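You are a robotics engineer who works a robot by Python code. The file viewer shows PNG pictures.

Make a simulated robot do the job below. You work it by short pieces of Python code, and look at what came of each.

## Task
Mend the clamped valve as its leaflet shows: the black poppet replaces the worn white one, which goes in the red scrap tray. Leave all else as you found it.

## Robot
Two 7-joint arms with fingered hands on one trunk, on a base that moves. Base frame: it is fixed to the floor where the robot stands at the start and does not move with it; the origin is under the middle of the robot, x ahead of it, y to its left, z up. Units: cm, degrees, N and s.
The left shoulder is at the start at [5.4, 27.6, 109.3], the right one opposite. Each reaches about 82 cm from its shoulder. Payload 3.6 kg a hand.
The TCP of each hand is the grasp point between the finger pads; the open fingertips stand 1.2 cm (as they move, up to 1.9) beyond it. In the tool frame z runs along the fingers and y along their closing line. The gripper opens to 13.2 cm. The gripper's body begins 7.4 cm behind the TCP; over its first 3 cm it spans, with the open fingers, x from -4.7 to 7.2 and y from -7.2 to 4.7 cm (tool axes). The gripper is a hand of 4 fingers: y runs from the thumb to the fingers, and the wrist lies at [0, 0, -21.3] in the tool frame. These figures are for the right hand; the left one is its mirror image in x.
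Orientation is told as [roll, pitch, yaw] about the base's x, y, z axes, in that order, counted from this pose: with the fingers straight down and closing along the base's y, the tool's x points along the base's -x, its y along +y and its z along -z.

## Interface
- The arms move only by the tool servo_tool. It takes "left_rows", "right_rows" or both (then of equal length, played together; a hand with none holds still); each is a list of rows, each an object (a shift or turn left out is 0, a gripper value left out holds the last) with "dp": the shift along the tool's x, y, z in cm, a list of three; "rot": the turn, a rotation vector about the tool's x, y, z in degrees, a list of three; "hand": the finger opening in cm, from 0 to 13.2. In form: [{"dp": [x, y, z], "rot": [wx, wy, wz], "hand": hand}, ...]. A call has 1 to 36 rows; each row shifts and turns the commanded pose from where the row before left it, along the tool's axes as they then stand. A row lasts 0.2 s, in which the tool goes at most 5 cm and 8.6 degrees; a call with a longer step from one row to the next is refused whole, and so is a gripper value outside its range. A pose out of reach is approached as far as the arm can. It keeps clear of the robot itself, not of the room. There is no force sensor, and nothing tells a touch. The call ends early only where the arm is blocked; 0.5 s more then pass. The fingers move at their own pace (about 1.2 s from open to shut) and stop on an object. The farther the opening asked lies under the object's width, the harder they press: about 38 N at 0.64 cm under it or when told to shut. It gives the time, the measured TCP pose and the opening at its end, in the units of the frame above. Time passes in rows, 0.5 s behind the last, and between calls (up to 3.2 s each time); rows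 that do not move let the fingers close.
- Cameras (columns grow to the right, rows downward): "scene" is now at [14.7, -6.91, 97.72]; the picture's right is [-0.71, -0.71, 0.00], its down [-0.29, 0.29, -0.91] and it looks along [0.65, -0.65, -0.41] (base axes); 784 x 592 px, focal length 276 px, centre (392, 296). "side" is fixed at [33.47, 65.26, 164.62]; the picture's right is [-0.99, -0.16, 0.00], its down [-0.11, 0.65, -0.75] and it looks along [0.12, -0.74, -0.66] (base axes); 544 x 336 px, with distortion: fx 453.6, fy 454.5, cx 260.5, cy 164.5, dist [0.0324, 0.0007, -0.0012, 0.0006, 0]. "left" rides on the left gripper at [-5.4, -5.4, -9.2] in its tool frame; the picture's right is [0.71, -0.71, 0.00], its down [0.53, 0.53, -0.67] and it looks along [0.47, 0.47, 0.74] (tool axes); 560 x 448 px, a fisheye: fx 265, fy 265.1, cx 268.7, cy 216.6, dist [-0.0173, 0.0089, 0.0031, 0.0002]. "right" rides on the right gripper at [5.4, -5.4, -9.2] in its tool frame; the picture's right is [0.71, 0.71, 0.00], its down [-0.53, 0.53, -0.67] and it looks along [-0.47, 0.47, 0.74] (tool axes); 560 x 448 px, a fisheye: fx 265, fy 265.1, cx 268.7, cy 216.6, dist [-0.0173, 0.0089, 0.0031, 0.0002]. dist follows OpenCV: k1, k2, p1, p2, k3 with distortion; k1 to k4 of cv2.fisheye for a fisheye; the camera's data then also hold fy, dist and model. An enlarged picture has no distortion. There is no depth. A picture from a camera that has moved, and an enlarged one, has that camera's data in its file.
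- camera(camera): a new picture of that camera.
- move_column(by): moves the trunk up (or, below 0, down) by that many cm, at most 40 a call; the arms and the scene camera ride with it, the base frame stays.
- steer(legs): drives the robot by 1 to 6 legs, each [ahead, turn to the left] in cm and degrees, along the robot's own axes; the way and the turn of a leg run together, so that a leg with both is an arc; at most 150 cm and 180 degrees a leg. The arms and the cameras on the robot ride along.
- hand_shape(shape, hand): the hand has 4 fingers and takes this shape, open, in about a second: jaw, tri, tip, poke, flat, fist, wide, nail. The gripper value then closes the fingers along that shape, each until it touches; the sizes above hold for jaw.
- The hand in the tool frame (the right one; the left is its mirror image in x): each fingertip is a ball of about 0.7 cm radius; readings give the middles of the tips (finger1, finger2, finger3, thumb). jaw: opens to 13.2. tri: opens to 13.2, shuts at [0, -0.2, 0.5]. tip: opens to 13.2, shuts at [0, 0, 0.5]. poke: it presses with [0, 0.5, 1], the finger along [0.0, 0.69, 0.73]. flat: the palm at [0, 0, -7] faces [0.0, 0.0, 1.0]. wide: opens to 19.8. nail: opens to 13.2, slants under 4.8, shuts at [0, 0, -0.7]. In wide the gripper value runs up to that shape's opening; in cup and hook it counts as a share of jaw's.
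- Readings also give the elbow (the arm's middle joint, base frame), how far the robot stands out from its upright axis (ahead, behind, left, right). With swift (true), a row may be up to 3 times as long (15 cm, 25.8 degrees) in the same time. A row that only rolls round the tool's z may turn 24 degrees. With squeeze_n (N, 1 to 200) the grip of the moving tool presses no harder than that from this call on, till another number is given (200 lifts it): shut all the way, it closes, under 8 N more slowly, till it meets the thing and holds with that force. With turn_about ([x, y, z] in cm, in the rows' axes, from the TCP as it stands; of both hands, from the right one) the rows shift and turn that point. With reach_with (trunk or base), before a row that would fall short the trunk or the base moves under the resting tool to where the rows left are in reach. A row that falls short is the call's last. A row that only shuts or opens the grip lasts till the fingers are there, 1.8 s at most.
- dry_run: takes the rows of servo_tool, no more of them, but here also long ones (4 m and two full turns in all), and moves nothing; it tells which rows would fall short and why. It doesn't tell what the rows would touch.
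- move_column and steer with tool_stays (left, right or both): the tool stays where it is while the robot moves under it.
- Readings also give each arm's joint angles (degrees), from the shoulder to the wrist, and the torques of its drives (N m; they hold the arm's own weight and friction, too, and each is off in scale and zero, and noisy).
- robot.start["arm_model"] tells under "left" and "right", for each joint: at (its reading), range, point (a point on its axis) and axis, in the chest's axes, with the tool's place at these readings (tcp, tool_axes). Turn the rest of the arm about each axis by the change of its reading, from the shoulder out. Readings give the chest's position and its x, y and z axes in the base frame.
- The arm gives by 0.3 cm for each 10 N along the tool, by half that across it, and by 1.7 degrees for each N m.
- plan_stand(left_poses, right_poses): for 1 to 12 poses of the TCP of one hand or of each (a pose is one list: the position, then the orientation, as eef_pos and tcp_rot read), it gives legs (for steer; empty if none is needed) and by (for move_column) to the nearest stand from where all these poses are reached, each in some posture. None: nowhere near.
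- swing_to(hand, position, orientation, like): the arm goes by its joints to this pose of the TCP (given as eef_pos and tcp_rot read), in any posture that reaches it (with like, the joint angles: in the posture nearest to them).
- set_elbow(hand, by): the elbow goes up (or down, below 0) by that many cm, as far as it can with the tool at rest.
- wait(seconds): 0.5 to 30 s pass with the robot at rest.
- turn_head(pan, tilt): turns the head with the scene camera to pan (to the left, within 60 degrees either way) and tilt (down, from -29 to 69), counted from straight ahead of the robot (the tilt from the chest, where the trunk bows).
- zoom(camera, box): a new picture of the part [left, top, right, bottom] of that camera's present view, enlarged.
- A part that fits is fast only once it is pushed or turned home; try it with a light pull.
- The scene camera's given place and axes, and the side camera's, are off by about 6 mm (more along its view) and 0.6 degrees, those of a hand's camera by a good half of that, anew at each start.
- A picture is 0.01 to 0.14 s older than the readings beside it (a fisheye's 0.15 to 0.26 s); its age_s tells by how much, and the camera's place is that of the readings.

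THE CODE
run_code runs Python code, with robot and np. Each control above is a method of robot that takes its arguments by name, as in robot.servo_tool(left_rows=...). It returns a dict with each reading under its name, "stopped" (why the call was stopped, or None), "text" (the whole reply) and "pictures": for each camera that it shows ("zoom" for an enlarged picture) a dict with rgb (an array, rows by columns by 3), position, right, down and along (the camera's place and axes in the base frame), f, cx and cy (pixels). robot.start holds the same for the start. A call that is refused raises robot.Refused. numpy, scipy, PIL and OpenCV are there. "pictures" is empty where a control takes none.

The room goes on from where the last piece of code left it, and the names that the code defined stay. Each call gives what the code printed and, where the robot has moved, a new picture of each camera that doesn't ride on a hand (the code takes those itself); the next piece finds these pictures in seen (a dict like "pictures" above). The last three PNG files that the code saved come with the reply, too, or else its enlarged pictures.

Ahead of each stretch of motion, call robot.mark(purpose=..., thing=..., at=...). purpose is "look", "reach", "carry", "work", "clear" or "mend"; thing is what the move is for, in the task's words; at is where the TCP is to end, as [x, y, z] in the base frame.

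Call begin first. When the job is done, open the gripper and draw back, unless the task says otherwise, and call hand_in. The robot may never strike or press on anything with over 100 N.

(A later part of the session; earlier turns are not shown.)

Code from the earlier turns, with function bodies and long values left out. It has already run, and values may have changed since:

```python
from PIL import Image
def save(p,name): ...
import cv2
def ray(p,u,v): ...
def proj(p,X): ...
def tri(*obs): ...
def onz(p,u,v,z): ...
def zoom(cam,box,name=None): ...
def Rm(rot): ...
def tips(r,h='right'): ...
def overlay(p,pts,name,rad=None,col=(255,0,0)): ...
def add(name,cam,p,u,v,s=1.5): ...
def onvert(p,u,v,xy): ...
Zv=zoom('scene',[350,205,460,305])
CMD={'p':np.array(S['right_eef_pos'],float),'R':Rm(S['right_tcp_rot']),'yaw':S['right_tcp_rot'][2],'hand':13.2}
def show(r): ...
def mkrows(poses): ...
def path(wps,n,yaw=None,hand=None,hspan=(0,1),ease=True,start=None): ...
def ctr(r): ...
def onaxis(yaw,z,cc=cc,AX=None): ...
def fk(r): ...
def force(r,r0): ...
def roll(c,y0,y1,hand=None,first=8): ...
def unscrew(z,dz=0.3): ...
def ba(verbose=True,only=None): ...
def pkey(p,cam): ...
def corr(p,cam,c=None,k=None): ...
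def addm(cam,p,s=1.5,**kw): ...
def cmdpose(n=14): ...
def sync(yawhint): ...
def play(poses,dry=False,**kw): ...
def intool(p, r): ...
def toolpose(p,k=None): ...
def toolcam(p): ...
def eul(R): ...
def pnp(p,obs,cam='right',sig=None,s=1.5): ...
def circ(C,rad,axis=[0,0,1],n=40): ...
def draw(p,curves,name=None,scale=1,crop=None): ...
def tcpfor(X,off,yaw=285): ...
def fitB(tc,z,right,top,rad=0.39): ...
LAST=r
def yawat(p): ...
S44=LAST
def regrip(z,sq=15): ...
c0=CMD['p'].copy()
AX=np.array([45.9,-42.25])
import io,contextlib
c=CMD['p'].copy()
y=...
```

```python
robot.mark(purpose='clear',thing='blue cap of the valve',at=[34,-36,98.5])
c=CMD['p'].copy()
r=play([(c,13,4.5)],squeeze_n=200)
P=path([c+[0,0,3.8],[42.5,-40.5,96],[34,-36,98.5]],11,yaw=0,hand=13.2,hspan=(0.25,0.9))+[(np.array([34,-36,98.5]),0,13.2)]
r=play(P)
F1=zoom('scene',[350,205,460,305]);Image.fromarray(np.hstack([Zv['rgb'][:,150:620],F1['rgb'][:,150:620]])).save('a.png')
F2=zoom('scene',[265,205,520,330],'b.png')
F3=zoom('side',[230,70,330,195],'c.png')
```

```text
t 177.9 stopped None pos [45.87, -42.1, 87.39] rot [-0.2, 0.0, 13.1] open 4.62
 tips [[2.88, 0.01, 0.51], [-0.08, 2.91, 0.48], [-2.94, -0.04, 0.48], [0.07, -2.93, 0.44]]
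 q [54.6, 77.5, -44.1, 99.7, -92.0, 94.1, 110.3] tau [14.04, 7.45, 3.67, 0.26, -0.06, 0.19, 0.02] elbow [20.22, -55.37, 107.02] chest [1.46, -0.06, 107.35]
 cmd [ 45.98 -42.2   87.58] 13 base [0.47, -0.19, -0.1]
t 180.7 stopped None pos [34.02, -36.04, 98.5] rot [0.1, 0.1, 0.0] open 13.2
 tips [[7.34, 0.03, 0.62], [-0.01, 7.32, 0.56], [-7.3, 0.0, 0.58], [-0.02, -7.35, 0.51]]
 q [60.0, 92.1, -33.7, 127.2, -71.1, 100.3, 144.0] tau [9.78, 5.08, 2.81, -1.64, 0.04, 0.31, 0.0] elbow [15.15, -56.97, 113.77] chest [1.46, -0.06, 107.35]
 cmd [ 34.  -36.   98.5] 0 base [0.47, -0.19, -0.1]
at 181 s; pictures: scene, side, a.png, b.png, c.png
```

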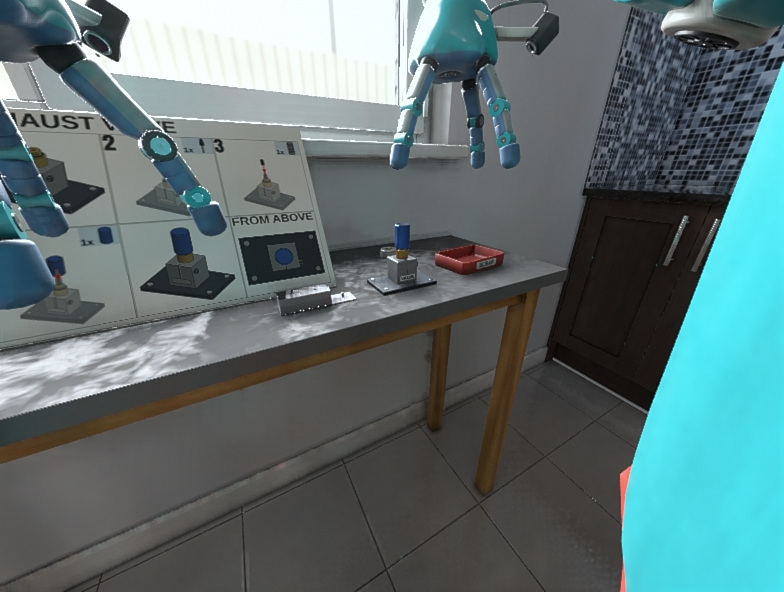

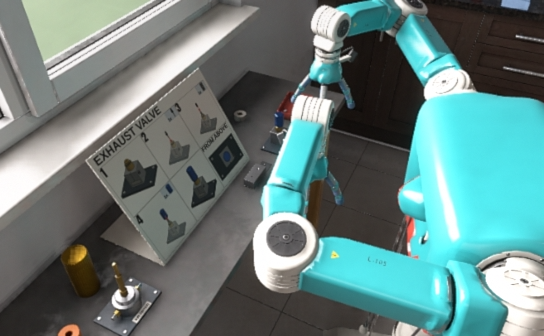

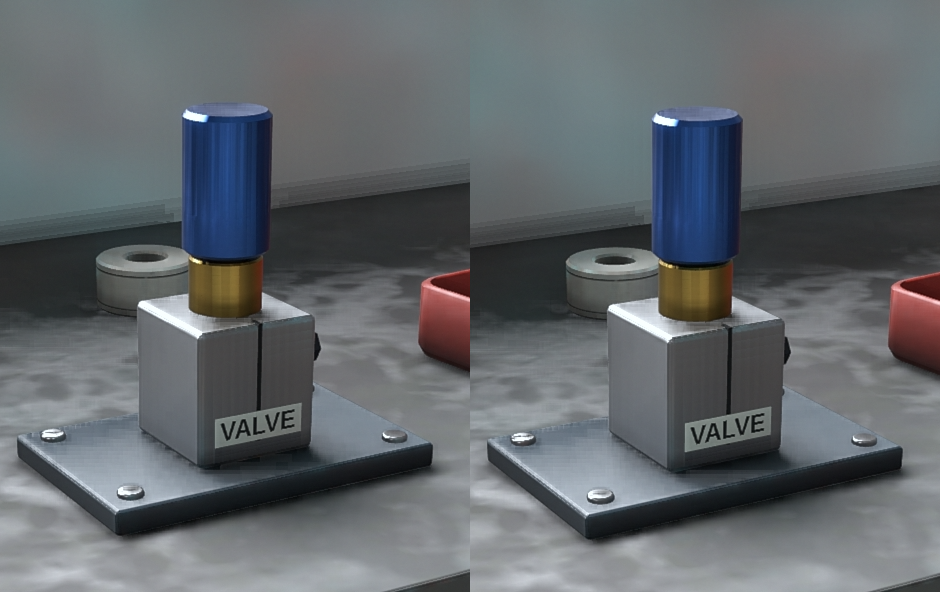

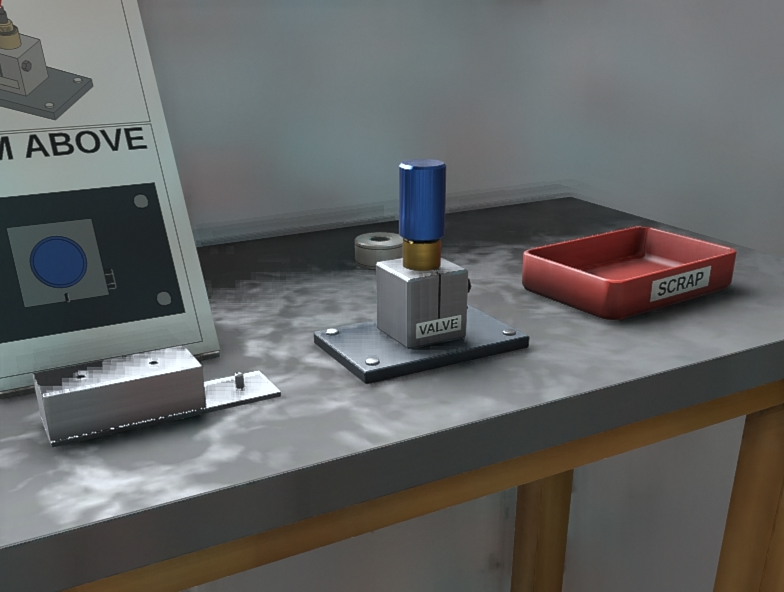

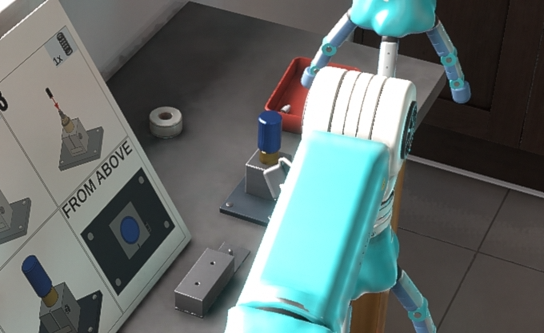

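```python
def shift(a,b,box):
    l,t,r_,bt=box;A=cv2.cvtColor(a,cv2.COLOR_RGB2GRAY).astype(np.float32);B=cv2.cvtColor(b,cv2.COLOR_RGB2GRAY).astype(np.float32)
    W=np.array([[1,0,l],[0,1,t+4]],np.float32)
    cc,W=cv2.findTransformECC(A[t:bt,l:r_].copy(),B,W,cv2.MOTION_TRANSLATION,(3,100,1e-6),None,1)
    return W[:,2]-[l,t],round(cc,3)
for n,bx in (('cap top',(325,95,430,130)),('brass foot/block',(300,285,460,345)),('label',(355,395,460,450))):
    print(n,shift(Zv['rgb'],F1['rgb'],bx))
print('px per cm',Zv['f']/45.4)
zoom('right',[20,60,200,220],'a.png');
```

```text
cap top (array([-0.07,  4.34]), 0.988)
brass foot/block (array([-0.08,  3.82]), 0.99)
label (array([-0.15,  3.76]), 0.989)
px per cm 36.04625550660793
at 181 s; pictures: a.png
```

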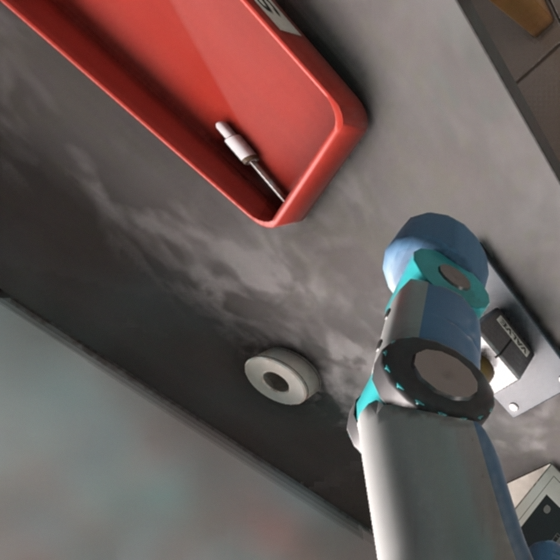

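Request:
hand_in()

```text
Handed in.
```

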